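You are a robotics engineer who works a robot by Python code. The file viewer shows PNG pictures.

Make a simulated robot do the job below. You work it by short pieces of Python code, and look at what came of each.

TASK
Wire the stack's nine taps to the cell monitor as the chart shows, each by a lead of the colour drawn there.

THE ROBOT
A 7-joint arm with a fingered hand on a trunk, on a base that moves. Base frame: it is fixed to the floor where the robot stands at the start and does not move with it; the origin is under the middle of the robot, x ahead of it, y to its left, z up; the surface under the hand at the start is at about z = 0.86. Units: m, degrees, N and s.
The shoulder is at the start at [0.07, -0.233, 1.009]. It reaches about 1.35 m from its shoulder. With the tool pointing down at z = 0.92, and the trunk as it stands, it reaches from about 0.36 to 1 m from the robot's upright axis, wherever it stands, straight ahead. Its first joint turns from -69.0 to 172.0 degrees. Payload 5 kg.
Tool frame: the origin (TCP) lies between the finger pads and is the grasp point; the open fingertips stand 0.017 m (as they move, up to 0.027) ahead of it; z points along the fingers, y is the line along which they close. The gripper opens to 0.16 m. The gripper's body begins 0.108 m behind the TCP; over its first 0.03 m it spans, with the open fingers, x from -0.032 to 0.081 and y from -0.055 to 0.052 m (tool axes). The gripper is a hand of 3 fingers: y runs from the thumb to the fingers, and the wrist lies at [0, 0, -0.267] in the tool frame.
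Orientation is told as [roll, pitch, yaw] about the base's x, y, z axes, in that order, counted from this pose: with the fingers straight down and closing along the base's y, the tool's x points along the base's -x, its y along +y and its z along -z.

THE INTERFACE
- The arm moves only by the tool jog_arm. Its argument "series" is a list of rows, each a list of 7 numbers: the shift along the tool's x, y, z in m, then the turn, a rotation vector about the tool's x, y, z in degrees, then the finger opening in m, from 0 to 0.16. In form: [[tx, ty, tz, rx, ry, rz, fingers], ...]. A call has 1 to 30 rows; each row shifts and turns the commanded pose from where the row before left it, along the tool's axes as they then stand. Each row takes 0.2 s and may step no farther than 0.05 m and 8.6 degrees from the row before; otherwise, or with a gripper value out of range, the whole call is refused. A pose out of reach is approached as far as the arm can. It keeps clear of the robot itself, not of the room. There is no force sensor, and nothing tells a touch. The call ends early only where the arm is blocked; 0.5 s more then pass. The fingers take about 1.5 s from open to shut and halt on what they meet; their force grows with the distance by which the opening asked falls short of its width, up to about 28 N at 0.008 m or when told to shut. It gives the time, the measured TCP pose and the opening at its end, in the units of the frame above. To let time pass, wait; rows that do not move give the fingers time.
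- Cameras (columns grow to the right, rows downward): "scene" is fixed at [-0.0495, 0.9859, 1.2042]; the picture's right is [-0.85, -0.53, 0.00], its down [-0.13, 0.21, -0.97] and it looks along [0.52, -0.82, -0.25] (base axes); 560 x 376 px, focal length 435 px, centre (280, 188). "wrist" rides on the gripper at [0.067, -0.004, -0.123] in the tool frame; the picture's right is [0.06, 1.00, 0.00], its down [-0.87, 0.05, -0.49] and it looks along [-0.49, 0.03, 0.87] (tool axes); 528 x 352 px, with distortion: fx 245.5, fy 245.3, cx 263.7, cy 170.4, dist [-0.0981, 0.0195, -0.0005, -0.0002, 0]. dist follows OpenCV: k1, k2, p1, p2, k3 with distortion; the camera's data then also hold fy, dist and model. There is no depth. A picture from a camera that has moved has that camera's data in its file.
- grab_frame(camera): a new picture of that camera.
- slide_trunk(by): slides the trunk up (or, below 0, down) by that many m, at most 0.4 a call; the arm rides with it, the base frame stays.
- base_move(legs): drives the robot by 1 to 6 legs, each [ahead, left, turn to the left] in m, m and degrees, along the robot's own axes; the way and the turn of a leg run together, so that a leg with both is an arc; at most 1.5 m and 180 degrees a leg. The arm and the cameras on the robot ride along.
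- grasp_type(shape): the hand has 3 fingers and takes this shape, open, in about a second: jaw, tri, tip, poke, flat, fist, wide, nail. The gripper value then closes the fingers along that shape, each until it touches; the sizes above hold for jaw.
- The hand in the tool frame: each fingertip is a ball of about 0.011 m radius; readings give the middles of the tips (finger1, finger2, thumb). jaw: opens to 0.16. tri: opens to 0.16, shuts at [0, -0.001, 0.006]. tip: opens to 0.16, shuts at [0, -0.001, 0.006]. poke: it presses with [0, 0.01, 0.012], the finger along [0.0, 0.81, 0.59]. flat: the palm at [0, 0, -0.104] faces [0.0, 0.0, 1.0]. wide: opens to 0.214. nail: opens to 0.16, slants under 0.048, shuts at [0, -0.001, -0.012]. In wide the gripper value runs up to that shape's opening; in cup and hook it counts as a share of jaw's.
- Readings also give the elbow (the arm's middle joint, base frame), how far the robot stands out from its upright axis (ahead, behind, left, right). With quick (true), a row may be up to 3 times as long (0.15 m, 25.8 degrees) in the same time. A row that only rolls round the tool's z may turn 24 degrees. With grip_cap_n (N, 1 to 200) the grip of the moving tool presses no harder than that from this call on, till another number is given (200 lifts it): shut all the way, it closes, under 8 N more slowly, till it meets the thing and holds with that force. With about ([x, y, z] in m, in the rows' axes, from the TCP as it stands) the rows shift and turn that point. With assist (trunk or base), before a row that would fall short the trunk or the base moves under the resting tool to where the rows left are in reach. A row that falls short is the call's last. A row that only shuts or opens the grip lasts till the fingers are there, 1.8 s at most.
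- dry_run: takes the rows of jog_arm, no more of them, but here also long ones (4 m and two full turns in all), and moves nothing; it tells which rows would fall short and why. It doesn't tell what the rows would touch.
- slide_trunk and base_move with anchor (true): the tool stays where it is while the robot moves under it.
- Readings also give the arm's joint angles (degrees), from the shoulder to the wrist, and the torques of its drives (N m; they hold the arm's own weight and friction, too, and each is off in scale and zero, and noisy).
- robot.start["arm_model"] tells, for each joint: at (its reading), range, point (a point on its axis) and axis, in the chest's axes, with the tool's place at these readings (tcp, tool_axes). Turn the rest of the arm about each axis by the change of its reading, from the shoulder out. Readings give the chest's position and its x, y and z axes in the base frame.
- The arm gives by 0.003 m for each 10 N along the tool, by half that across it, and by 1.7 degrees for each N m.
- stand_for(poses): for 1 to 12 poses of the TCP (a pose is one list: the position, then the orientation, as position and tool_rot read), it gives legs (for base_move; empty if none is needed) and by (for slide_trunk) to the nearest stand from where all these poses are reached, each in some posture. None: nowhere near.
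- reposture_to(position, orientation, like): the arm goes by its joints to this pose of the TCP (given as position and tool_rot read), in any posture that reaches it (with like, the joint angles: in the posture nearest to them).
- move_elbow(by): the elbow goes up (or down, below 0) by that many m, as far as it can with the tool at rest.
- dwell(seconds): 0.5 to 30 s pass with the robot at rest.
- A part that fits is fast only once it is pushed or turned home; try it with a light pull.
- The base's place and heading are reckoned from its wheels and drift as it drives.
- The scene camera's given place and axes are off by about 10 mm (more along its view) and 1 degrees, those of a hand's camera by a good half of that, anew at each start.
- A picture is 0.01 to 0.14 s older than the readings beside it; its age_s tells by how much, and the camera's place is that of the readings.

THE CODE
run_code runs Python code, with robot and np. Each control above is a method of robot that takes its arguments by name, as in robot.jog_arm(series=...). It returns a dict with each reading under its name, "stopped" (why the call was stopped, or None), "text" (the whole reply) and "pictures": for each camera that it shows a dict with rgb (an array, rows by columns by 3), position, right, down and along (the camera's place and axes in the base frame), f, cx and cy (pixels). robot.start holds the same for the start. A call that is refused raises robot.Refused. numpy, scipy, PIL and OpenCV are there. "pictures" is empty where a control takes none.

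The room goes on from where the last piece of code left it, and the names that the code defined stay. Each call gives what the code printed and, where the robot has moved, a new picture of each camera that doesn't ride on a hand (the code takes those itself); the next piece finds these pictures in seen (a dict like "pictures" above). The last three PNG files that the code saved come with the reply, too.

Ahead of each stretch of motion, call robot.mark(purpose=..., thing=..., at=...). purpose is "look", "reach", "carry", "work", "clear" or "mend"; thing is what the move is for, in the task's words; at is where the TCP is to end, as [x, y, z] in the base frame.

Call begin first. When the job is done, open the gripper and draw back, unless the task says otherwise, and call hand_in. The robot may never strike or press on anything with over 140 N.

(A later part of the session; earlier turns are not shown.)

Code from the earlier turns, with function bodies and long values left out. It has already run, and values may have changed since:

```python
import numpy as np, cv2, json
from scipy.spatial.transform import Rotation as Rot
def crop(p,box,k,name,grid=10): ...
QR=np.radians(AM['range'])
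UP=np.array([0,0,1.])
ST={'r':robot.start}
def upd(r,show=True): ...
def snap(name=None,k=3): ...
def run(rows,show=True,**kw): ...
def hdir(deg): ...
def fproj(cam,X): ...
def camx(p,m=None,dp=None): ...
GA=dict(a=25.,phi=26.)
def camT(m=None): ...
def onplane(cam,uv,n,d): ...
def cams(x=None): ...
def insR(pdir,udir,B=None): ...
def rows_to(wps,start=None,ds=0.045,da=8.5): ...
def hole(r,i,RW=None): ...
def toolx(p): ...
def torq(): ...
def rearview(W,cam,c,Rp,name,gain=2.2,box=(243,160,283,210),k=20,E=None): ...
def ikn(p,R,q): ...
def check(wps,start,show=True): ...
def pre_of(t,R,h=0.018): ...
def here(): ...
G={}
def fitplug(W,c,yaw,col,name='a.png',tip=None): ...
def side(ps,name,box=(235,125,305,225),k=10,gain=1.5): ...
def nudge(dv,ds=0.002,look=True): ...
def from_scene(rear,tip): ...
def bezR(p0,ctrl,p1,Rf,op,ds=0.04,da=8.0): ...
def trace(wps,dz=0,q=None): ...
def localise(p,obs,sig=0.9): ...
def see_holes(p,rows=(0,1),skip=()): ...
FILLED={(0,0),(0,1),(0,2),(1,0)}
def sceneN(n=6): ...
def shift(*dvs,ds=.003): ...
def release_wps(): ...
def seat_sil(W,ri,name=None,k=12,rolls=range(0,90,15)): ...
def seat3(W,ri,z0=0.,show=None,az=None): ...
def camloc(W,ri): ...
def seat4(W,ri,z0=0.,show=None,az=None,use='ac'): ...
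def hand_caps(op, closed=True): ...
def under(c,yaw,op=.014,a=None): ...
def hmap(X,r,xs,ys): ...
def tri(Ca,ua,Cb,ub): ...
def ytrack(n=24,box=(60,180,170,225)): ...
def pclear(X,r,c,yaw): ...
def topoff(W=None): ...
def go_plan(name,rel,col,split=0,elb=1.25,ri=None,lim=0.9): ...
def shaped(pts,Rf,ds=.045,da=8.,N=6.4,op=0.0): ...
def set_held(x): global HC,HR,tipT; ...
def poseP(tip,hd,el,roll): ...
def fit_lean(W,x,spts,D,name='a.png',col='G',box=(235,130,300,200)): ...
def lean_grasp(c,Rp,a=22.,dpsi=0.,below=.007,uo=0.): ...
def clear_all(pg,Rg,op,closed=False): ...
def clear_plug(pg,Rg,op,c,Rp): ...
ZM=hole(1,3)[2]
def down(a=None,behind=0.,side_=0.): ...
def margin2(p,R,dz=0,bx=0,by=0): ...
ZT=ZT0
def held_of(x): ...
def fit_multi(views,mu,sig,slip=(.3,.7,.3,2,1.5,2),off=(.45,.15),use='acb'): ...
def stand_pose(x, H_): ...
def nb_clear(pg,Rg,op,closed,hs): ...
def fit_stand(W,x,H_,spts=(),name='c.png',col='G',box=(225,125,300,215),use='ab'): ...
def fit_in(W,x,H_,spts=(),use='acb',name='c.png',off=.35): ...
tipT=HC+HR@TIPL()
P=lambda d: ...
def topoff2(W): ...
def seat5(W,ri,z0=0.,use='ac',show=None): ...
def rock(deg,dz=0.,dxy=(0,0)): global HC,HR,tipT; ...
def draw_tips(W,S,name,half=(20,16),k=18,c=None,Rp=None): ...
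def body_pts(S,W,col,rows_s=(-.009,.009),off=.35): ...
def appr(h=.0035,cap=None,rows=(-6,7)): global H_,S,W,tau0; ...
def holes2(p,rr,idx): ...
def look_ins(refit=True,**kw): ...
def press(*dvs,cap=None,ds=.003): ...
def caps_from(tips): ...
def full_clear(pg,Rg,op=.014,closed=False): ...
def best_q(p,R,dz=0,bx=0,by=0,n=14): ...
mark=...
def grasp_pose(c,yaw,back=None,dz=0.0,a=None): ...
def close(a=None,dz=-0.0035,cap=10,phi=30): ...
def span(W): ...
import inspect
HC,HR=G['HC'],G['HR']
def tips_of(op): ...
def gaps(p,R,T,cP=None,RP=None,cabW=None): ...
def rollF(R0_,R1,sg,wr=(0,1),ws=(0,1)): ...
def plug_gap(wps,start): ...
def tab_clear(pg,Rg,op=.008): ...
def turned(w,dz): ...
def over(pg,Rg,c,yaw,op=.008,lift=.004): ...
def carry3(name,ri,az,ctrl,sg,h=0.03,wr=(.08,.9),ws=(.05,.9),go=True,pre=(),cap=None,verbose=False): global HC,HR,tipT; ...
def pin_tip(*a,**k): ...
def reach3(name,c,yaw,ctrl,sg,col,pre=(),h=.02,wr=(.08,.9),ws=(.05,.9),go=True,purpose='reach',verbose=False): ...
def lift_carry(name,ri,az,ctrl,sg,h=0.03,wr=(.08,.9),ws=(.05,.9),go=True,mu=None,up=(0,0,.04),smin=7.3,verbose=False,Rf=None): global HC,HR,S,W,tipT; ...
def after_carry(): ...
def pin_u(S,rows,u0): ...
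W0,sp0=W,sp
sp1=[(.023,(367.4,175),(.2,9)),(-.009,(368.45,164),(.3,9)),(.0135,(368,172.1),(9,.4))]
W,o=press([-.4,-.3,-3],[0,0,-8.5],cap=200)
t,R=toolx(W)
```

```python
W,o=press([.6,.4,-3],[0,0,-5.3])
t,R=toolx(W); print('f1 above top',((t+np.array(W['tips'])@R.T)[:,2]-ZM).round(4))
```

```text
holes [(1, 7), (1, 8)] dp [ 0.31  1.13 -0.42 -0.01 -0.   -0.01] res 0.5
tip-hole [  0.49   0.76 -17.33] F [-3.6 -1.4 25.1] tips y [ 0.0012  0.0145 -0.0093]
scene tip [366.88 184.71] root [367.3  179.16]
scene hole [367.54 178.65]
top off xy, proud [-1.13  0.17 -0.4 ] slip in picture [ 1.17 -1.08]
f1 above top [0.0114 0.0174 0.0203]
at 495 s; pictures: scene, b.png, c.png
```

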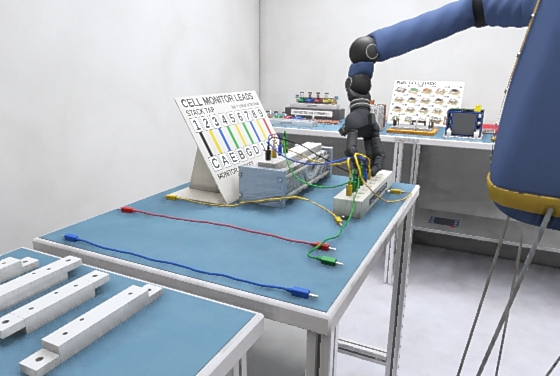

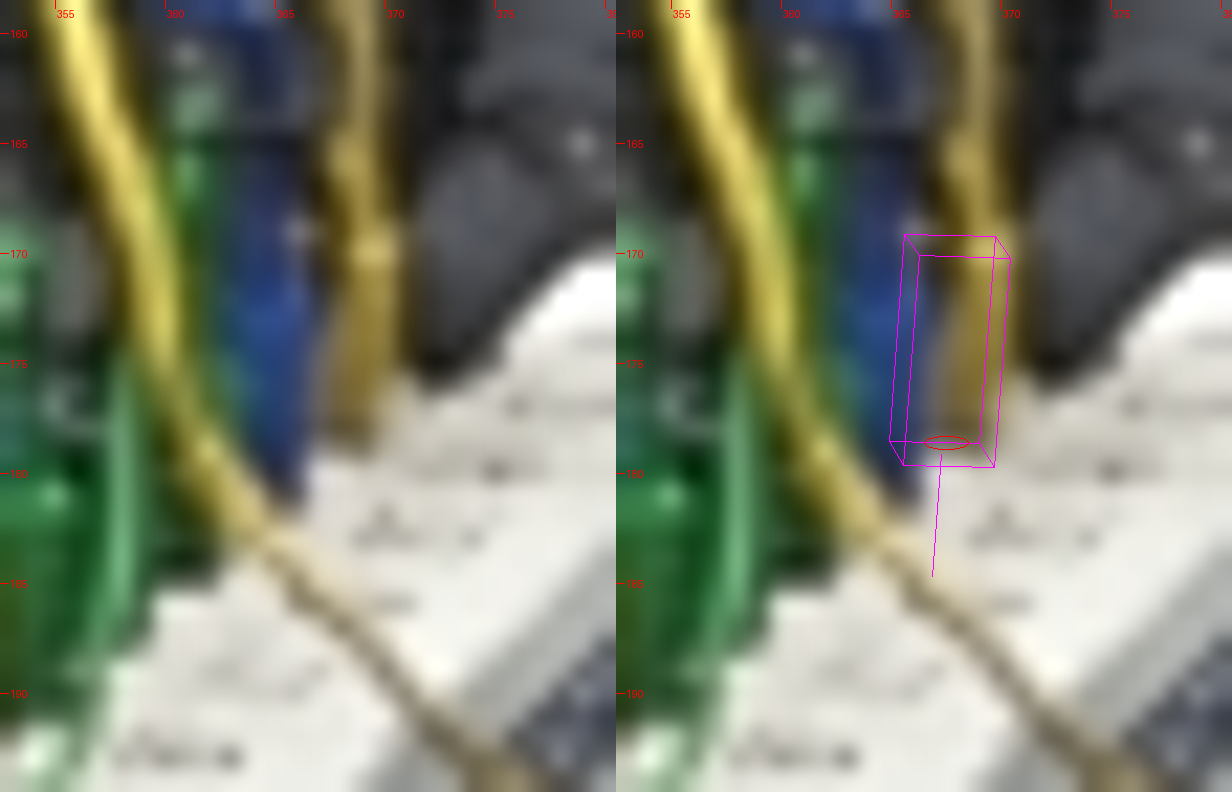

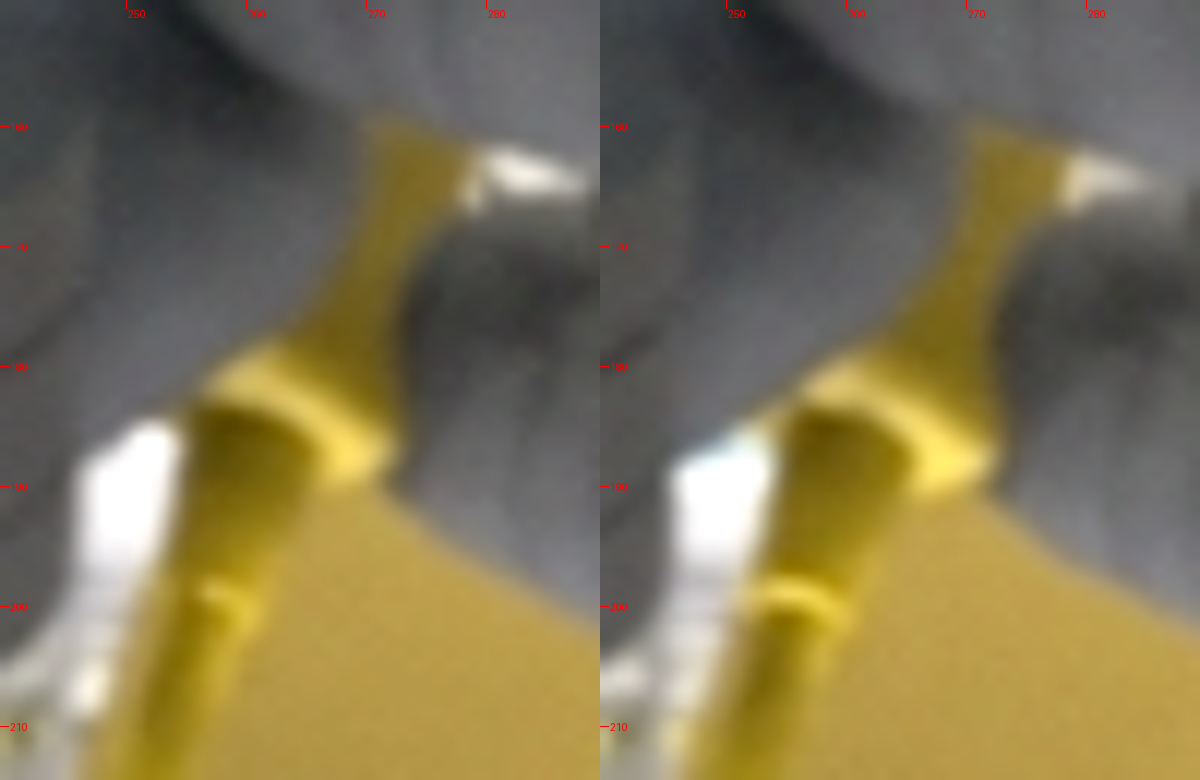

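```python
W=nudge([0,0,9.3],ds=.005); o=topoff2(W)
```

```text
holes [(1, 7), (1, 8)] dp [ 0.14  0.68 -0.75  0.01 -0.    0.  ] res 0.1
tip-hole [  0.52   1.09 -15.83] F [-1.4 -0.8 -4.8] tips y [ 0.0012  0.0145 -0.0083]
scene tip [366.86 184.21] root [367.28 178.66]
scene hole [367.54 178.65]
top off xy, proud [-0.99  0.09  0.25] slip in picture [ 1.55 -0.1 ]
at 496 s; pictures: scene, b.png, c.png
```

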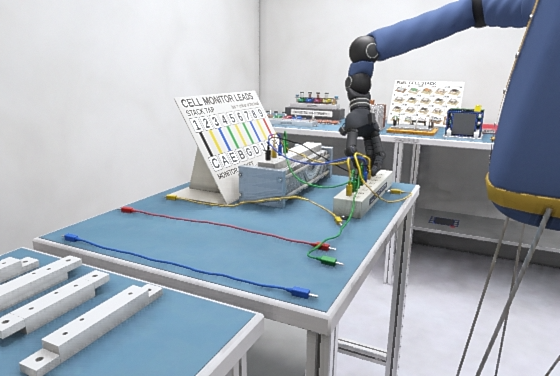

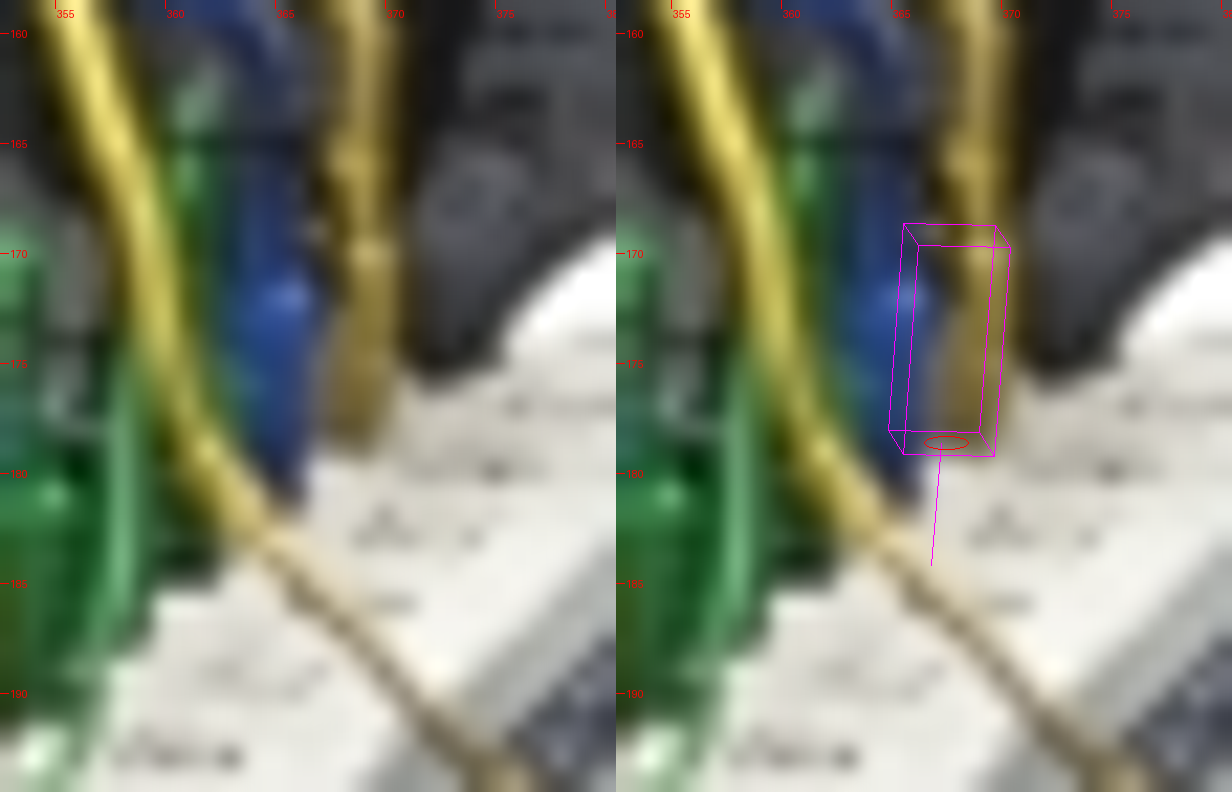

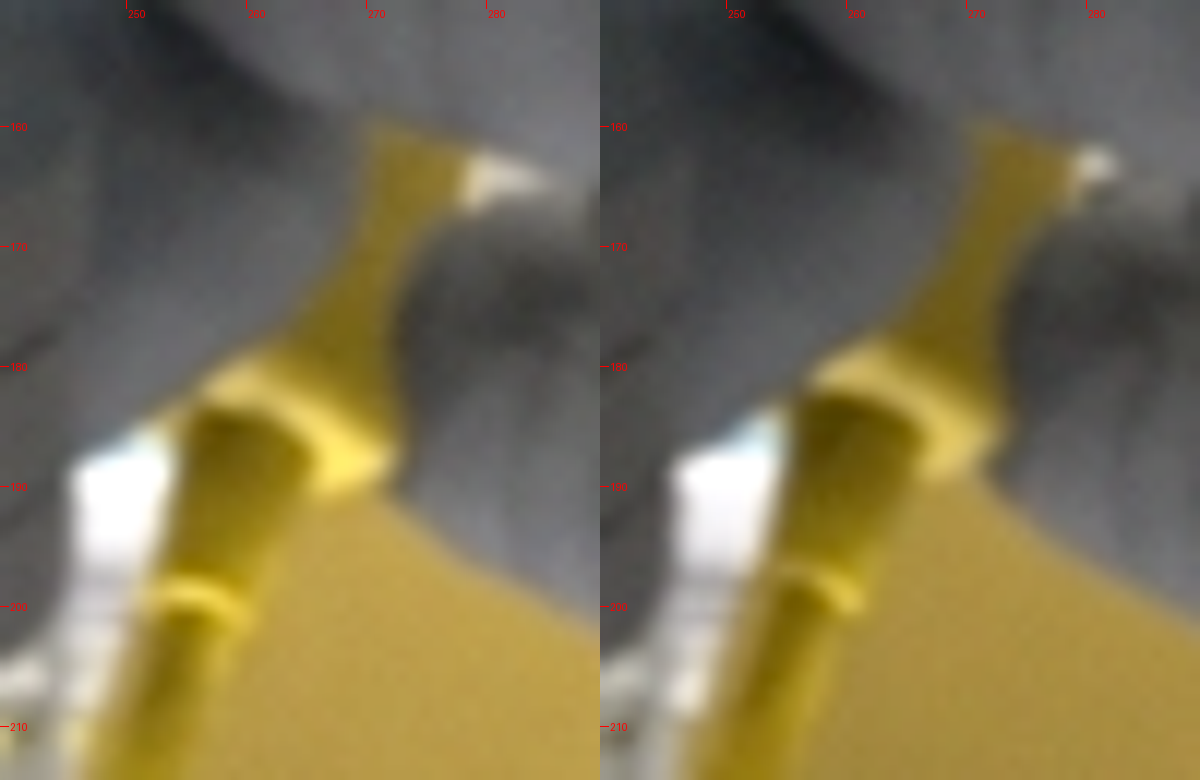

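```python
FILLED.add((1,5))
S=sceneN(4); crop(S,(335,135,425,235),10,'b.png'); crop(S,(380,180,414,206),28,'c.png',grid=5)
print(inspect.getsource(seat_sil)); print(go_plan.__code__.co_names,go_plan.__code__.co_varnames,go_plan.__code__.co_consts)
```

```text
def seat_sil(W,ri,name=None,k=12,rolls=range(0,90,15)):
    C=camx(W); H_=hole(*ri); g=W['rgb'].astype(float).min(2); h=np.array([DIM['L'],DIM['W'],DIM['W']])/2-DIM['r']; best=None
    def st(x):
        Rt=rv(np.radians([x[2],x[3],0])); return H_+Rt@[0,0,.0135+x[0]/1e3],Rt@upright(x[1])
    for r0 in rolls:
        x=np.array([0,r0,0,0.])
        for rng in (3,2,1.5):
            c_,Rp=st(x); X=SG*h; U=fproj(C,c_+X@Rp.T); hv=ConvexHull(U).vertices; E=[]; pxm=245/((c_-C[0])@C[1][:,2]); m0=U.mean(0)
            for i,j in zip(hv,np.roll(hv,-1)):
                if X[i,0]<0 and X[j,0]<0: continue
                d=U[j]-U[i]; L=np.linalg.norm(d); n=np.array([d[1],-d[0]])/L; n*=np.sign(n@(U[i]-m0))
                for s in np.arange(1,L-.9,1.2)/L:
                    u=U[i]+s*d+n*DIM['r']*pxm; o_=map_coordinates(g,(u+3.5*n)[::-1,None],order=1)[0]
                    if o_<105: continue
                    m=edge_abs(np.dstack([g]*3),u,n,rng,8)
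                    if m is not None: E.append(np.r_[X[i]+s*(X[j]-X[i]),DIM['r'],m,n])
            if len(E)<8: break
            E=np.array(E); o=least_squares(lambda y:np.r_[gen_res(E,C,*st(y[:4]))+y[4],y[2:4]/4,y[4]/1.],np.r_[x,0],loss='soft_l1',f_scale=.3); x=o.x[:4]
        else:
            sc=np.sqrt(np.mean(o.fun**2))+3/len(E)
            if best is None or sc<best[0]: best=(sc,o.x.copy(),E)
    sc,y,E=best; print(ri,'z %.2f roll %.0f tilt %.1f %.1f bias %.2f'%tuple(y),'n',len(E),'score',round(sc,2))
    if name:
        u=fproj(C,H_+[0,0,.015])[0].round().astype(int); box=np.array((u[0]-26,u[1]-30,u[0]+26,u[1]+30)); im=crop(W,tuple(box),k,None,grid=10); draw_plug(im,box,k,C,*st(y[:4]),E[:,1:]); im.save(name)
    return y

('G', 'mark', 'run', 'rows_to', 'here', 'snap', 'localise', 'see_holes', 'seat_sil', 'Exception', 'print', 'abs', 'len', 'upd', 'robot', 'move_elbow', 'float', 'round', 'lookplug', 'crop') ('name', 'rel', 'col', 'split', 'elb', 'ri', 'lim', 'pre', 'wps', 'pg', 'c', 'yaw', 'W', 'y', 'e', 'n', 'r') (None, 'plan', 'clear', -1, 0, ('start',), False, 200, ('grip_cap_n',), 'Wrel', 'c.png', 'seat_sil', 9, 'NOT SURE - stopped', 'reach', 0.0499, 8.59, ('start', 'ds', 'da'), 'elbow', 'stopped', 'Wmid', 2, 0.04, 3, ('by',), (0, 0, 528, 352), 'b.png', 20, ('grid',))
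at 496 s; pictures: b.png, c.png
```

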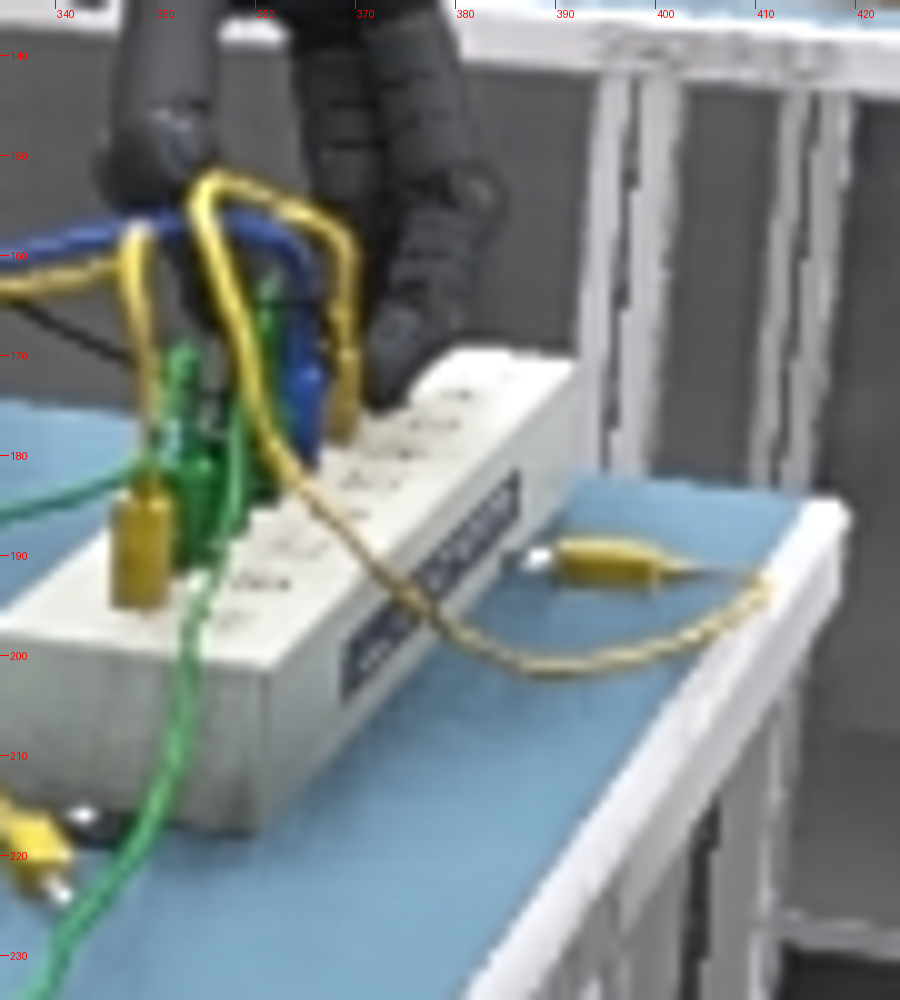

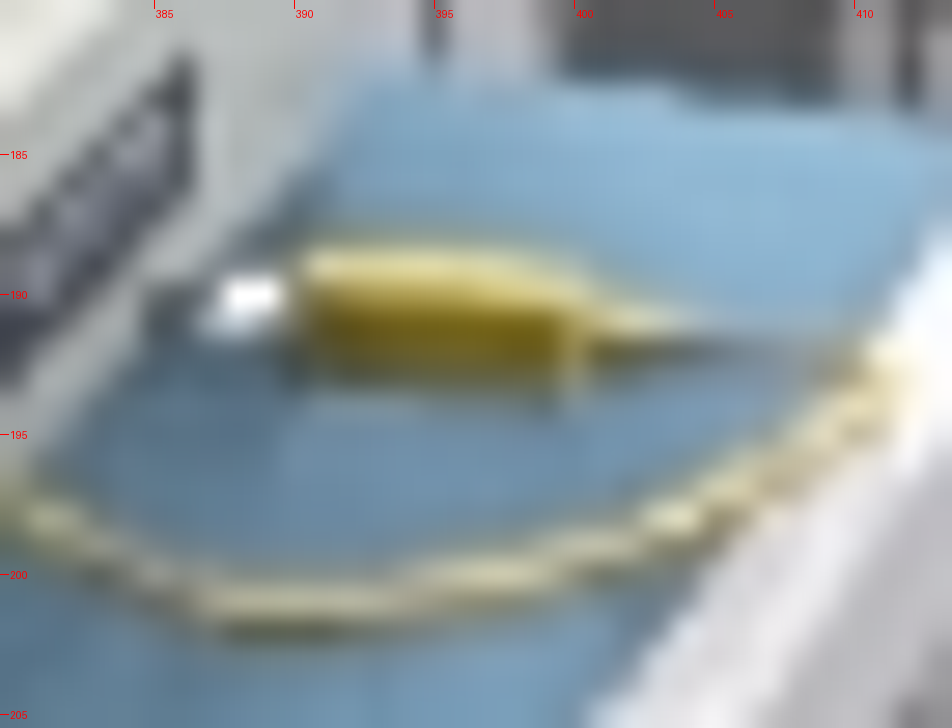

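```python
cA,yA=from_scene((399.9,191.4),(384.6,190)); print(cA,yA)
GA.update(a=29,phi=32); G.update(dyaw=0,back=.007)
pg,Rg=grasp_pose(cA,yA); print(full_clear(pg,Rg))
Ri=insR(HR[:,0],hdir(-118)); p8=hole(0,7)-Ri@tipT
for dz in (.08,.12,.16,.2):
    print(dz,best_q(pg,Rg,dz=dz,n=6),best_q(p8,Ri,dz=dz,n=4))
print(ST['r']['trunk travel left (down, up)'])
```

```text
len 0.0422
[ 0.2979 -0.1791  0.8663] 14.110035933115007
{'stack': 205, 'mon': 11, 'chart': 343, 'plugs': 61}
0.08 (-93, [76, 45, -147, 138, -84, -115, -83]) (29, [79, 69, -88, 109, -55, 7, -54])
0.12 (-95, [72, 42, -147, 134, -84, -115, -81]) (31, [74, 69, -87, 108, -53, 6, -56])
0.16 (-97, [69, 39, -147, 128, -84, -115, -79]) (33, [70, 68, -86, 106, -51, 4, -58])
0.2 (-100, [66, 36, -147, 123, -84, -115, -76]) (36, [66, 66, -85, 104, -48, 3, -61])
[-0.719, 0.221]
at 496 s; pictures: none, as the robot has not moved
```

```python
def seeded(p,R,q,dz=0):
    q,e,P=ikn(p-[0,0,dz],R,np.radians(q))
    for _ in range(3): q,e,P=ikn(p-[0,0,dz],R,q)
    return round(float(np.degrees(np.minimum(q-QR[:,0],QR[:,1]-q)).min())),np.degrees(q).round().astype(int).tolist(),round(e,4),(P[3]+[0,0,dz]).round(2)
for dz in (.08,.12,.16,.2): print(dz,seeded(pg,Rg,[-3,77,-78,133,53,-21,95],dz))
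print(np.degrees(QR).round().tolist())
pre=release_wps(); dz=.16; s2=(pre[-1][0]+[0,0,dz],pre[-1][1]); pp=pre_of(pg,Rg,.02)
wps=bezR(s2[0],[s2[0]+[0,-.05,-.01],pp+[-.02,-.02,.16]],pp,rollF(s2[1],Rg,1,(0,.8),(.0,.9)),.014,da=8.3); print(len(wps)); trace(wps,dz=dz)
```

```text
0.08 (6, [-4, 79, -76, 138, 54, -24, 93], np.float64(0.0), array([-0.08, -0.62,  1.26]))
0.12 (10, [-4, 76, -76, 134, 53, -23, 94], np.float64(0.0), array([-0.09, -0.61,  1.27]))
0.16 (15, [-4, 73, -76, 129, 53, -21, 95], np.float64(0.0), array([-0.09, -0.6 ,  1.29]))
0.2 (19, [-4, 70, -76, 125, 52, -19, 96], np.float64(0.0), array([-0.09, -0.59,  1.3 ]))
[[-66.0, 170.0], [-23.0, 147.0], [-147.0, 147.0], [2.0, 144.0], [-84.0, 84.0], [-115.0, 115.0], [-172.0, 172.0]]
37
[ 0.39 -0.16  1.14] [ 110.   66. -120.  120.  -66.   30.  -98.] el [ 0.17 -0.58  1.56] 0.0
[ 0.39 -0.16  1.13] [ 109.   68. -117.  121.  -67.   28.  -90.] el [ 0.15 -0.59  1.55] 0.0
[ 0.38 -0.17  1.13] [ 107.   70. -115.  122.  -68.   26.  -82.] el [ 0.14 -0.59  1.53] 0.0
[ 0.38 -0.17  1.13] [ 105.   72. -113.  123.  -68.   24.  -74.] el [ 0.12 -0.6   1.52] 0.0
[ 0.38 -0.18  1.12] [ 104.   74. -111.  125.  -67.   22.  -66.] el [ 0.11 -0.61  1.52] 0.0
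[ 0.37 -0.18  1.12] [ 102.   75. -109.  126.  -67.   19.  -58.] el [ 0.09 -0.61  1.51] 0.0
[ 0.37 -0.18  1.11] [ 100.   77. -108.  128.  -66.   17.  -50.] el [ 0.08 -0.62  1.5 ] 0.0
[ 0.36 -0.18  1.11] [  98.   79. -106.  129.  -65.   15.  -42.] el [ 0.06 -0.62  1.49] 0.0
[ 0.36 -0.18  1.11] [  97.   80. -105.  130.  -64.   12.  -34.] el [ 0.05 -0.63  1.49] 0.0
[ 0.35 -0.19  1.1 ] [  95.   82. -104.  132.  -63.   10.  -26.] el [ 0.04 -0.63  1.48] 0.0
[ 0.35 -0.19  1.1 ] [  93.   83. -102.  133.  -62.    8.  -19.] el [ 0.02 -0.63  1.48] 0.0
[ 0.34 -0.19  1.09] [  91.   85. -101.  134.  -60.    5.  -11.] el [ 0.01 -0.63  1.48] 0.0
[ 0.34 -0.19  1.09] [  89.   86. -100.  136.  -59.    3.   -4.] el [-0.01 -0.64  1.48] 0.0
[ 0.33 -0.19  1.08] [  87.   87. -100.  137.  -57.    1.    3.] el [-0.02 -0.64  1.47] 0.0
[ 0.33 -0.19  1.08] [ 85.  89. -99. 138. -55.  -2.  10.] el [-0.03 -0.64  1.47] 0.0
[ 0.32 -0.19  1.07] [ 82.  90. -99. 139. -52.  -4.  17.] el [-0.04 -0.64  1.47] 0.0
[ 0.32 -0.19  1.07] [ 80.  91. -98. 140. -50.  -7.  24.] el [-0.06 -0.64  1.47] 0.0
[ 0.32 -0.19  1.06] [ 78.  92. -98. 141. -47. -10.  30.] el [-0.07 -0.64  1.47] 0.0
[ 0.31 -0.19  1.05] [ 75.  93. -98. 141. -43. -12.  37.] el [-0.08 -0.64  1.48] 0.0
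[ 0.31 -0.19  1.05] [ 73.  94. -98. 142. -40. -15.  42.] el [-0.09 -0.64  1.48] 0.0
[ 0.31 -0.19  1.04] [ 70.  95. -99. 143. -36. -17.  48.] el [-0.09 -0.64  1.48] 0.0
[ 0.3  -0.19  1.04] [ 68.  95. -99. 143. -32. -19.  53.] el [-0.1  -0.64  1.48] 0.0
[ 0.3  -0.19  1.03] [  65.   96. -100.  144.  -27.  -22.   58.] el [-0.1  -0.64  1.49] 0.0
[ 0.3  -0.19  1.02] [  63.   96. -101.  144.  -22.  -24.   62.] el [-0.11 -0.64  1.49] 0.0
[ 0.29 -0.19  1.02] [  60.   96. -102.  144.  -16.  -25.   67.] el [-0.11 -0.64  1.49] 0.0
[ 0.29 -0.19  1.01] [  57.   96. -103.  144.  -10.  -27.   70.] el [-0.11 -0.64  1.49] 0.0
[ 0.29 -0.19  1.01] [  54.   96. -104.  144.   -4.  -28.   74.] el [-0.1  -0.64  1.49] 0.0
[ 0.29 -0.19  1.  ] [  51.   95. -105.  144.    3.  -29.   77.] el [-0.1  -0.64  1.49] 0.0
[ 0.28 -0.19  0.99] [  47.   94. -106.  144.   10.  -30.   81.] el [-0.09 -0.64  1.48] 0.0
[ 0.28 -0.18  0.99] [  44.   93. -106.  143.   16.  -30.   84.] el [-0.09 -0.64  1.47] 0.0
[ 0.28 -0.18  0.98] [  40.   92. -107.  143.   23.  -30.   88.] el [-0.08 -0.64  1.46] 0.0
[ 0.28 -0.18  0.97] [  37.   90. -107.  142.   29.  -30.   92.] el [-0.07 -0.64  1.45] 0.0
[ 0.28 -0.18  0.97] [  33.   88. -106.  141.   35.  -29.   96.] el [-0.06 -0.64  1.43] 0.0
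[ 0.28 -0.18  0.96] [  30.   86. -106.  141.   41.  -28.  100.] el [-0.06 -0.64  1.42] 0.0
[ 0.28 -0.18  0.95] [  25.   83. -106.  139.   50.  -26.  100.] el [-0.05 -0.63  1.38] 0.0
[ 0.28 -0.18  0.92] [  19.   76. -105.  134.   62.  -22.   94.] el [-0.04 -0.61  1.32] 0.0
[ 0.28 -0.17  0.9 ] [  17.   75. -103.  132.   61.  -22.   94.] el [-0.04 -0.61  1.31] 0.0
at 496 s; pictures: none, as the robot has not moved
```

```python
def let_go(name,ri,op=None):
    pre=release_wps(); mark('clear',name,pre[-1][0]); run(rows_to(pre,start=here()),False,grip_cap_n=200)
    W=snap(); G['Wrel']=W; localise(W,see_holes(W))
    try: return seat_sil(W,ri,'c.png')
    except Exception as e: print('seat_sil',e); crop(W,(160,40,380,220),5,'c.png')
y=let_go('yellow plug in socket F',(1,5))
if y is not None and abs(y[0])<.9:
    mark('reach','yellow lead, its other plug',here()[0]+[0,0,.19]); r=upd(robot.slide_trunk(by=.19)); W=snap('a.png',2)
    st=here(); pg,Rg=grasp_pose(cA,yA); pp=pre_of(pg,Rg,.02)
    wps=bezR(st[0],[st[0]+[0,-.08,-.08],pp+[-.0,-.09,.11],pp+[-.015,-.01,.07]],pp,rollF(st[1],Rg,1,(0,.9),(.1,.92)),.014,da=8.3); print(len(wps)); trace(wps[::2])
```

```text
holes [(1, 6), (1, 7), (1, 8)] dp [ 0.43 -0.06 -0.08 -0.   -0.    0.  ] res 0.2
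(1, 5) z 0.39 roll 30 tilt -1.3 0.8 bias -0.14 n 35 score 0.26
t 499.9 stop None p [0.3885, -0.1538, 1.1691] rot [-16.7, -26.4, 160.5] op 0.0186 q [112.6, 64.8, -122.6, 120.3, -65.5, 31.4, -100.9]
37
[ 0.39 -0.16  1.17] [ 110.   65. -120.  120.  -67.   31.  -98.] el [ 0.18 -0.58  1.59] 0.0
[ 0.39 -0.17  1.15] [ 107.   66. -118.  119.  -68.   30.  -84.] el [ 0.17 -0.58  1.58] 0.0
[ 0.38 -0.18  1.14] [ 105.   68. -116.  119.  -68.   27.  -69.] el [ 0.15 -0.59  1.56] 0.0
[ 0.38 -0.19  1.13] [ 102.   72. -114.  122.  -67.   22.  -54.] el [ 0.12 -0.61  1.54] 0.0
[ 0.37 -0.2   1.11] [ 100.   76. -112.  124.  -65.   17.  -39.] el [ 0.09 -0.62  1.53] 0.0
[ 0.36 -0.21  1.1 ] [  96.   80. -110.  127.  -62.   12.  -24.] el [ 0.05 -0.63  1.52] 0.0
[ 0.36 -0.21  1.09] [  93.   83. -108.  129.  -58.    7.  -10.] el [ 0.02 -0.63  1.51] 0.0
[ 0.35 -0.22  1.07] [  89.   87. -107.  131.  -54.    1.    3.] el [-0.01 -0.64  1.5 ] 0.0
[ 0.34 -0.22  1.06] [  85.   90. -107.  134.  -48.   -4.   16.] el [-0.04 -0.64  1.5 ] 0.0
[ 0.33 -0.22  1.05] [  81.   92. -107.  135.  -41.   -9.   28.] el [-0.07 -0.64  1.5 ] 0.0
[ 0.32 -0.22  1.03] [  76.   95. -109.  137.  -33.  -14.   38.] el [-0.09 -0.64  1.51] 0.0
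[ 0.31 -0.22  1.02] [  71.   96. -111.  138.  -22.  -18.   48.] el [-0.11 -0.64  1.51] 0.0
[ 0.3  -0.22  1.01] [  66.   96. -114.  139.  -10.  -22.   56.] el [-0.11 -0.64  1.51] 0.0
[ 0.29 -0.22  0.99] [  60.   95. -117.  139.    5.  -25.   63.] el [-0.1  -0.64  1.51] 0.0
[ 0.28 -0.21  0.98] [  53.   92. -119.  138.   20.  -26.   69.] el [-0.08 -0.64  1.49] 0.0
[ 0.28 -0.2   0.96] [  46.   87. -120.  137.   35.  -26.   76.] el [-0.05 -0.64  1.46] 0.0
[ 0.27 -0.19  0.95] [  38.   82. -119.  136.   49.  -25.   84.] el [-0.03 -0.63  1.42] 0.0
[ 0.27 -0.19  0.93] [  31.   77. -117.  133.   59.  -23.   94.] el [-0.02 -0.62  1.37] 0.0
[ 0.28 -0.17  0.9 ] [  25.   71. -113.  128.   65.  -22.   96.] el [-0.01 -0.6   1.32] 0.0
at 500 s; pictures: scene, c.png, a.png
```

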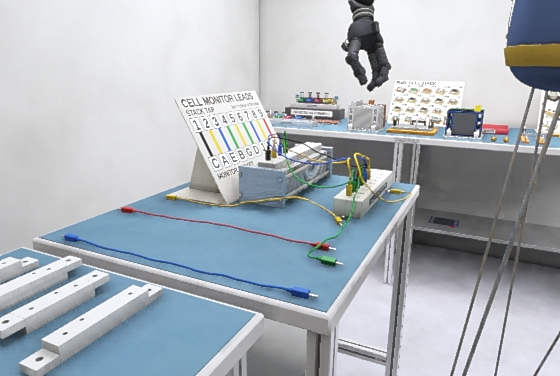

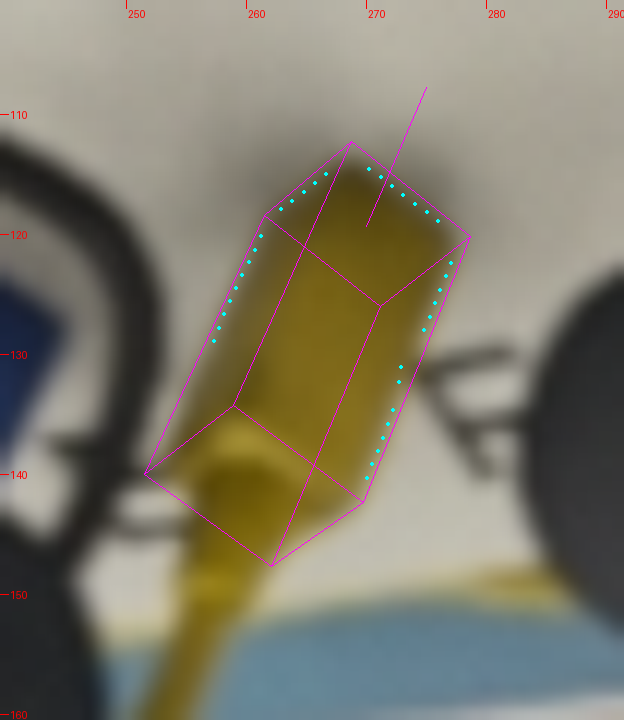

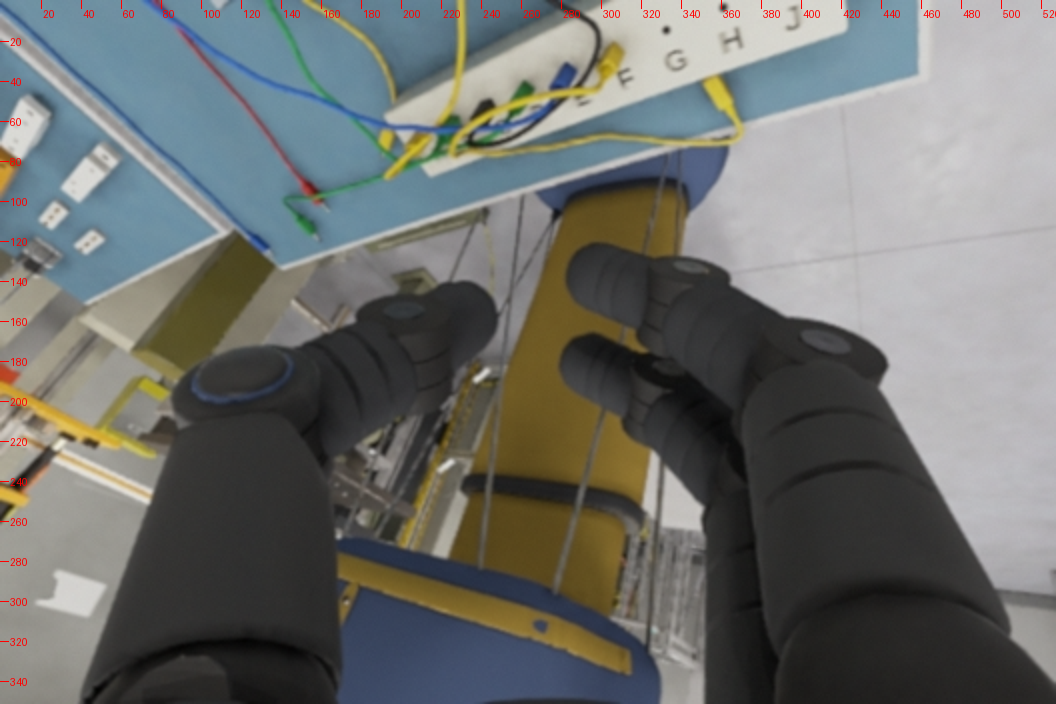

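```python
print(onplane(camx(W),[(360.5,54),(354.5,40)],UP,ZT+.0057))
G['notip']=False
def long_dry(wps,st):
    """dry run of a path longer than one call, by every second pose"""
    p,R=st; rows=[]
    for wp in (wps[1::2]+[wps[-1]] if len(wps)>30 else wps):
        rows.append([*map(float,R.T@(wp[0]-p)),*map(float,Rot.from_matrix(R.T@wp[1]).as_rotvec(degrees=True)),float(wp[2])]); p,R=wp[0],wp[1]
    return robot.dry_run(series=rows[:30])['text'].split('\n')[0]
check(wps,st); print(plug_gap(wps,st)); d=long_dry(wps+[(pg,Rg,.01)],st); print(d)
if 'every row' in d:
    mark('reach','yellow lead, its other plug',pg); run(rows_to(wps,start=st,ds=.0499,da=8.59),grip_cap_n=10)
    W=snap('b.png',2); fitplug(W,cA,yA,'Y','a.png')
```

```text
[[ 0.2825 -0.1812  0.8663]
 [ 0.3068 -0.1756  0.8663]]
{'stack': (0.184, 'th'), 'mon': (0.022, 'f1'), 'chart': (0.307, 'cam'), 'table': (0.02, 'thP')} ik 0.0 [  4.  72. -88. 128.  57. -21.  95.]
(0.068, 36)
every row is in reach
t 506.5 stop None p [0.2791, -0.2056, 0.9701] rot [46.2, 15.3, -80.3] op 0.016 q [77.5, 89.3, -147.9, 138.1, 28.0, -26.4, 72.8]
t 508.3 stop None p [0.2744, -0.1744, 0.8987] rot [44.0, 48.0, -113.6] op 0.016 q [44.4, 66.2, -138.8, 127.8, 76.3, -23.7, 97.0]
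plug [ 0.2977 -0.1817  0.8663] 19.6 64 rms 0.28 tip None
at 508 s; pictures: scene, b.png, a.png
```

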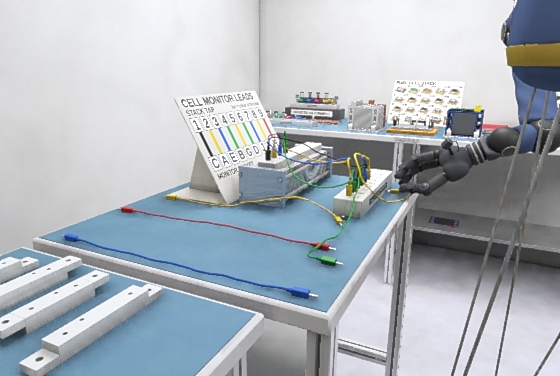

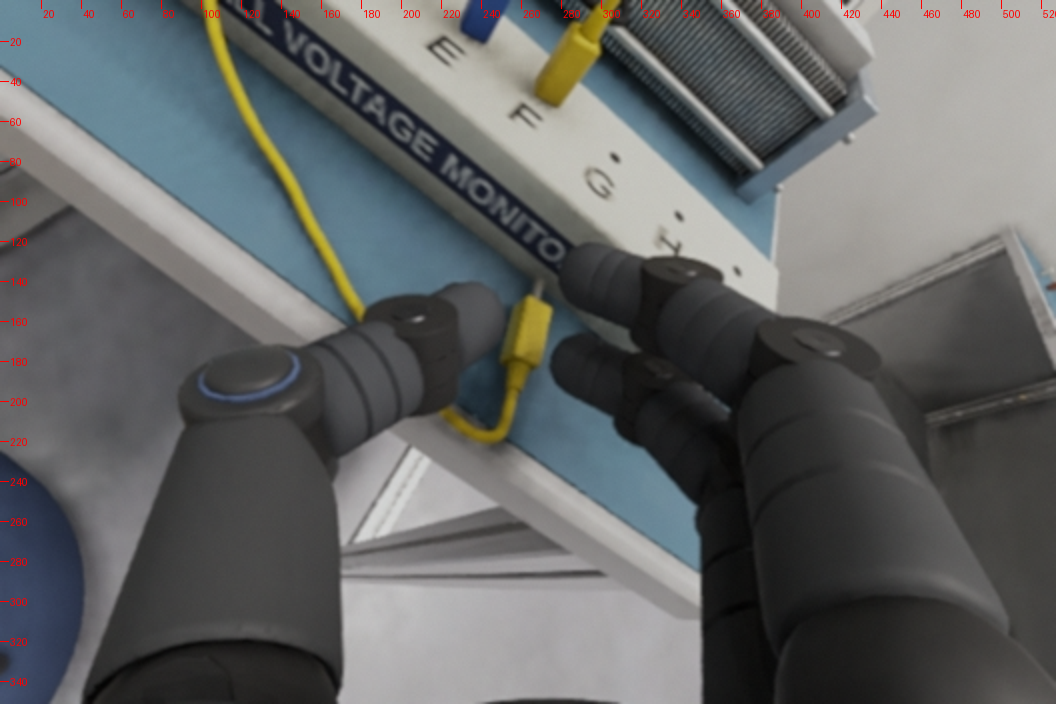

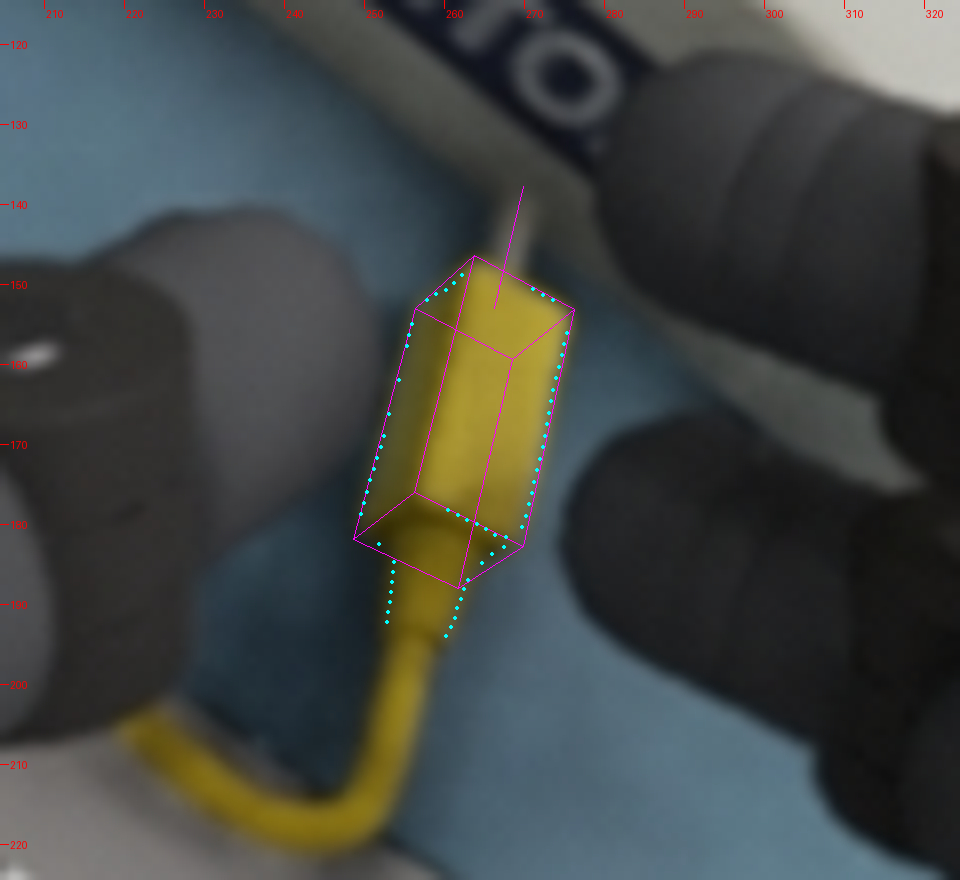

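```python
G.update(dyaw=-3,back=.007)
down()
close(phi=32)
W=G['Wc']; print(span(W),ST['r']['joint angles']); side([G['W'],W],'c.png',box=(240,125,295,205),k=10,gain=1.8)
```

```text
plug [ 0.2983 -0.1803  0.8663] 20.1 61 rms 0.27 tip None
err (p,s,u) [2.1 0.3 0.2] F 0.2
closed 0.0081 [ 0.0146  0.0085  0.0027 -0.0146  0.0148  0.0061  0.     -0.0106  0.0029] gap 29.5 F 23.9 h f1 f2 th [31.  10.4 11.2] unmoved plug (p,s,u) [  7.   -6.1 -11.8]
tips from the plug [[3.7, 6.3, 25.3], [-4.5, -14.0, 4.7], [-6.5, 15.4, 5.5]]
([265.39, 274.08], 8.69) [37.7, 69.9, -126.5, 124.2, 64.5, -19.9, 101.5]
at 511 s; pictures: scene, a.png, c.png
```

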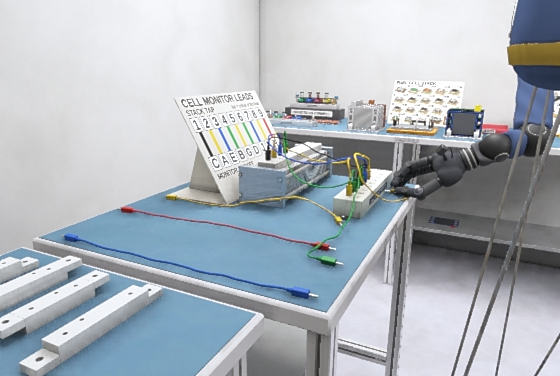

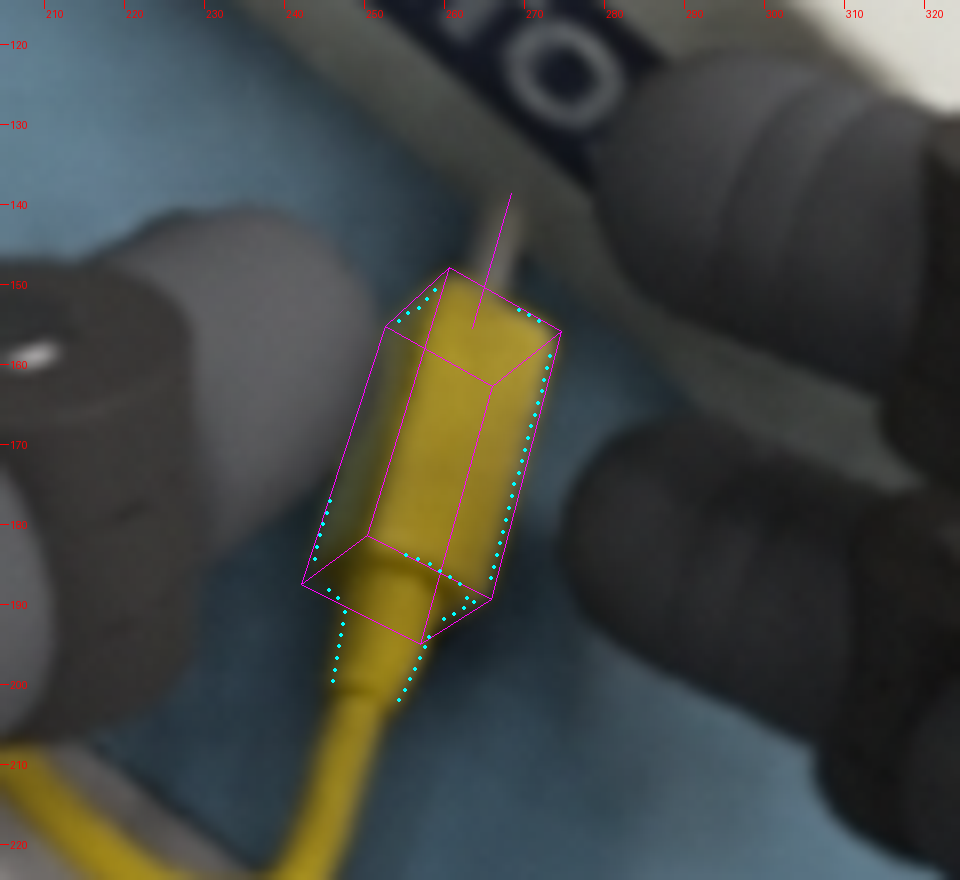

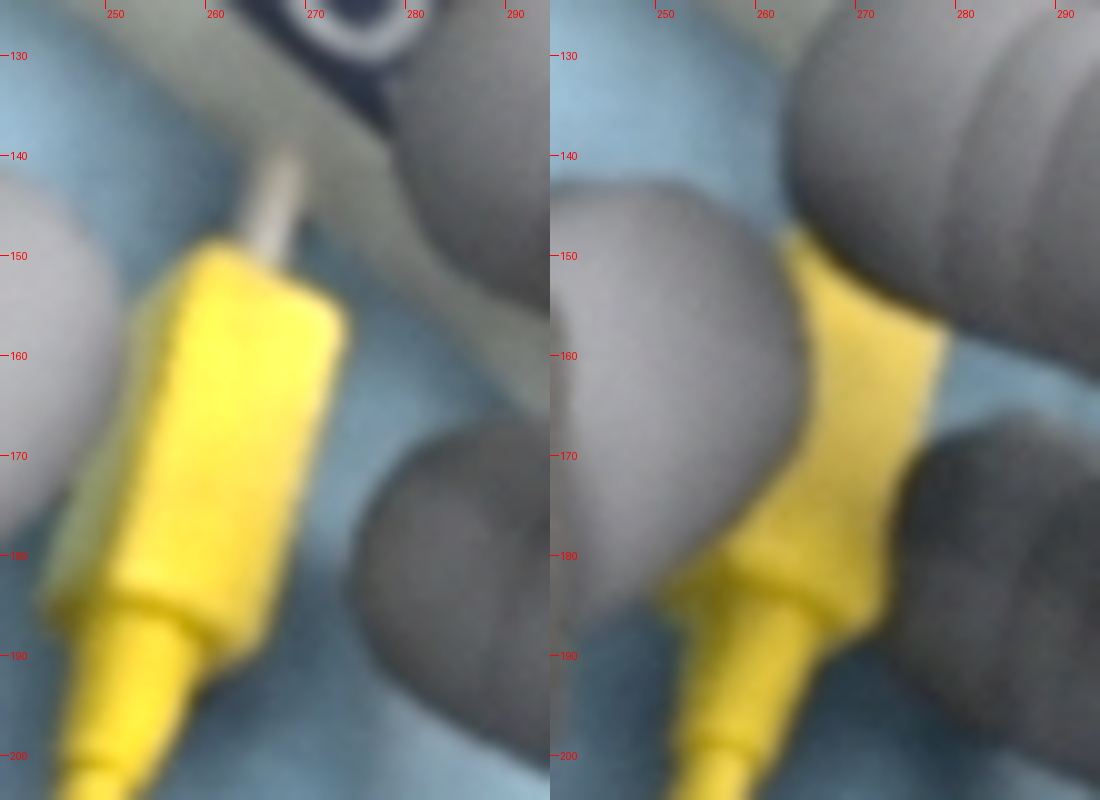

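```python
c8=lambda a,b:[a+[.02,.0,.09],np.array([.44,-.15,1.12]),b+[-.02,.02,.16]]
lift_carry('yellow lead to tap 8',(0,7),-160,c8,-1,mu=[0,0,-2.5,-4,-1,2],go=False,verbose=True,wr=(.05,.9),ws=(.0,.6))
print(fproj(cams(),hole(0,7)))
```

```text
{'stack': (0.04, 'f1'), 'mon': (0.021, 'f2'), 'chart': (0.127, 'th'), 'table': (0.061, 'thP')} ik 0.0 [ 59.  68. -75. 117. -49. -24. -16.]
plug gap (0.051, 2)
28 every row is in reach
[ 0.3  -0.18  0.93] [  38.   76. -121.  131.   56.  -23.  101.] el [ 0.   -0.61  1.37] 0.0
[ 0.3  -0.18  0.95] [  38.   79. -117.  134.   50.  -26.   95.] el [-0.01 -0.62  1.39] 0.0
[ 0.31 -0.17  0.96] [  38.   81. -113.  135.   45.  -28.   90.] el [-0.02 -0.63  1.41] 0.0
[ 0.32 -0.17  0.98] [  38.   82. -109.  137.   38.  -31.   85.] el [-0.03 -0.63  1.42] 0.0
[ 0.33 -0.17  0.99] [  39.   84. -106.  138.   31.  -34.   81.] el [-0.03 -0.63  1.44] 0.0
[ 0.34 -0.17  1.  ] [  41.   85. -102.  139.   23.  -36.   79.] el [-0.04 -0.63  1.45] 0.0
[ 0.35 -0.17  1.02] [ 42.  86. -99. 140.  15. -37.  77.] el [-0.04 -0.64  1.46] 0.0
[ 0.36 -0.17  1.03] [ 45.  86. -95. 141.   5. -39.  76.] el [-0.04 -0.64  1.46] 0.0
[ 0.37 -0.17  1.04] [ 47.  86. -92. 141.  -5. -39.  76.] el [-0.03 -0.64  1.47] 0.0
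[ 0.38 -0.17  1.05] [ 50.  86. -88. 141. -15. -39.  75.] el [-0.03 -0.64  1.47] 0.0
[ 0.4  -0.16  1.06] [ 52.  85. -85. 140. -24. -37.  75.] el [-0.01 -0.63  1.47] 0.0
[ 0.41 -0.16  1.07] [ 55.  83. -83. 140. -32. -36.  73.] el [ 0.   -0.63  1.46] 0.0
[ 0.42 -0.16  1.08] [ 57.  81. -81. 139. -40. -33.  70.] el [ 0.02 -0.63  1.46] 0.0
[ 0.44 -0.16  1.09] [ 60.  80. -79. 137. -46. -31.  67.] el [ 0.04 -0.62  1.46] 0.0
[ 0.45 -0.16  1.1 ] [ 62.  78. -78. 136. -51. -28.  62.] el [ 0.06 -0.62  1.45] 0.0
[ 0.46 -0.16  1.11] [ 64.  76. -77. 134. -55. -26.  56.] el [ 0.07 -0.61  1.45] 0.0
[ 0.48 -0.16  1.11] [ 65.  75. -76. 133. -56. -25.  48.] el [ 0.08 -0.61  1.45] 0.0
[ 0.5  -0.16  1.12] [ 66.  74. -76. 131. -57. -24.  40.] el [ 0.09 -0.61  1.45] 0.0
[ 0.51 -0.16  1.12] [ 67.  73. -76. 129. -57. -23.  31.] el [ 0.1  -0.6   1.45] 0.0
[ 0.53 -0.16  1.12] [ 67.  72. -76. 127. -57. -23.  22.] el [ 0.11 -0.6   1.44] 0.0
[ 0.54 -0.17  1.11] [ 67.  71. -77. 125. -56. -22.  12.] el [ 0.12 -0.6   1.44] 0.0
[ 0.56 -0.17  1.1 ] [ 66.  70. -77. 123. -55. -22.   2.] el [ 0.12 -0.59  1.44] 0.0
[ 0.56 -0.17  1.08] [ 66.  70. -78. 121. -53. -23.  -8.] el [ 0.13 -0.59  1.43] 0.0
[ 0.57 -0.18  1.05] [ 64.  69. -79. 119. -50. -23. -14.] el [ 0.13 -0.59  1.42] 0.0
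[ 0.58 -0.18  1.04] [ 62.  68. -79. 117. -48. -23. -16.] el [ 0.13 -0.59  1.41] 0.0
[[304.7721 144.9984]]
at 511 s; pictures: scene
```

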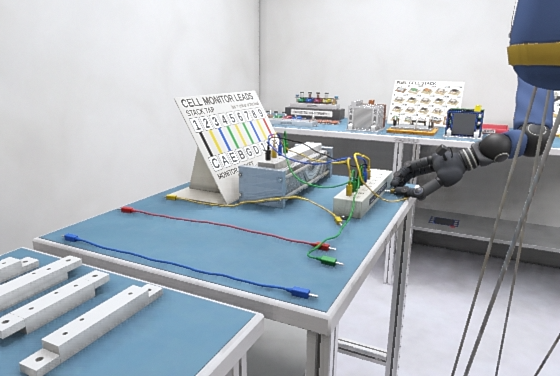

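```python
if lift_carry('yellow lead to tap 8',(0,7),-160,c8,-1,mu=[0,0,-2.5,-4,-1,2],wr=(.05,.9),ws=(.0,.6),up=(-.003,0,.04)) is not None: after_carry()
```

```text
{'stack': (0.04, 'f1'), 'mon': (0.023, 'f2'), 'chart': (0.127, 'th'), 'table': (0.061, 'thP')} ik 0.0 [ 59.  68. -75. 117. -49. -24. -16.]
plug gap (0.052, 2)
28 every row is in reach
lifted ([262.23, 272.92], 10.69) 0.0048
t 517.1 stop None p [0.5784, -0.1802, 1.0313] rot [-13.7, -29.2, 54.5] op 0.0 q [78.3, 68.7, -99.5, 118.3, -41.4, -22.0, -13.4]
[ 0.0144  0.0057  0.0052 -0.0148  0.0154  0.0084 -0.0005 -0.0108  0.0035]
span ([266.35, 271.52], 5.17)
holes [(0, 8)] dp [-1.04  0.51 -0.69  0.    0.01 -0.  ] res 0.1
scene tip [304.34 136.78] root [304.47 131.58]
at 517 s; pictures: scene, a.png, b.png, c.png
```

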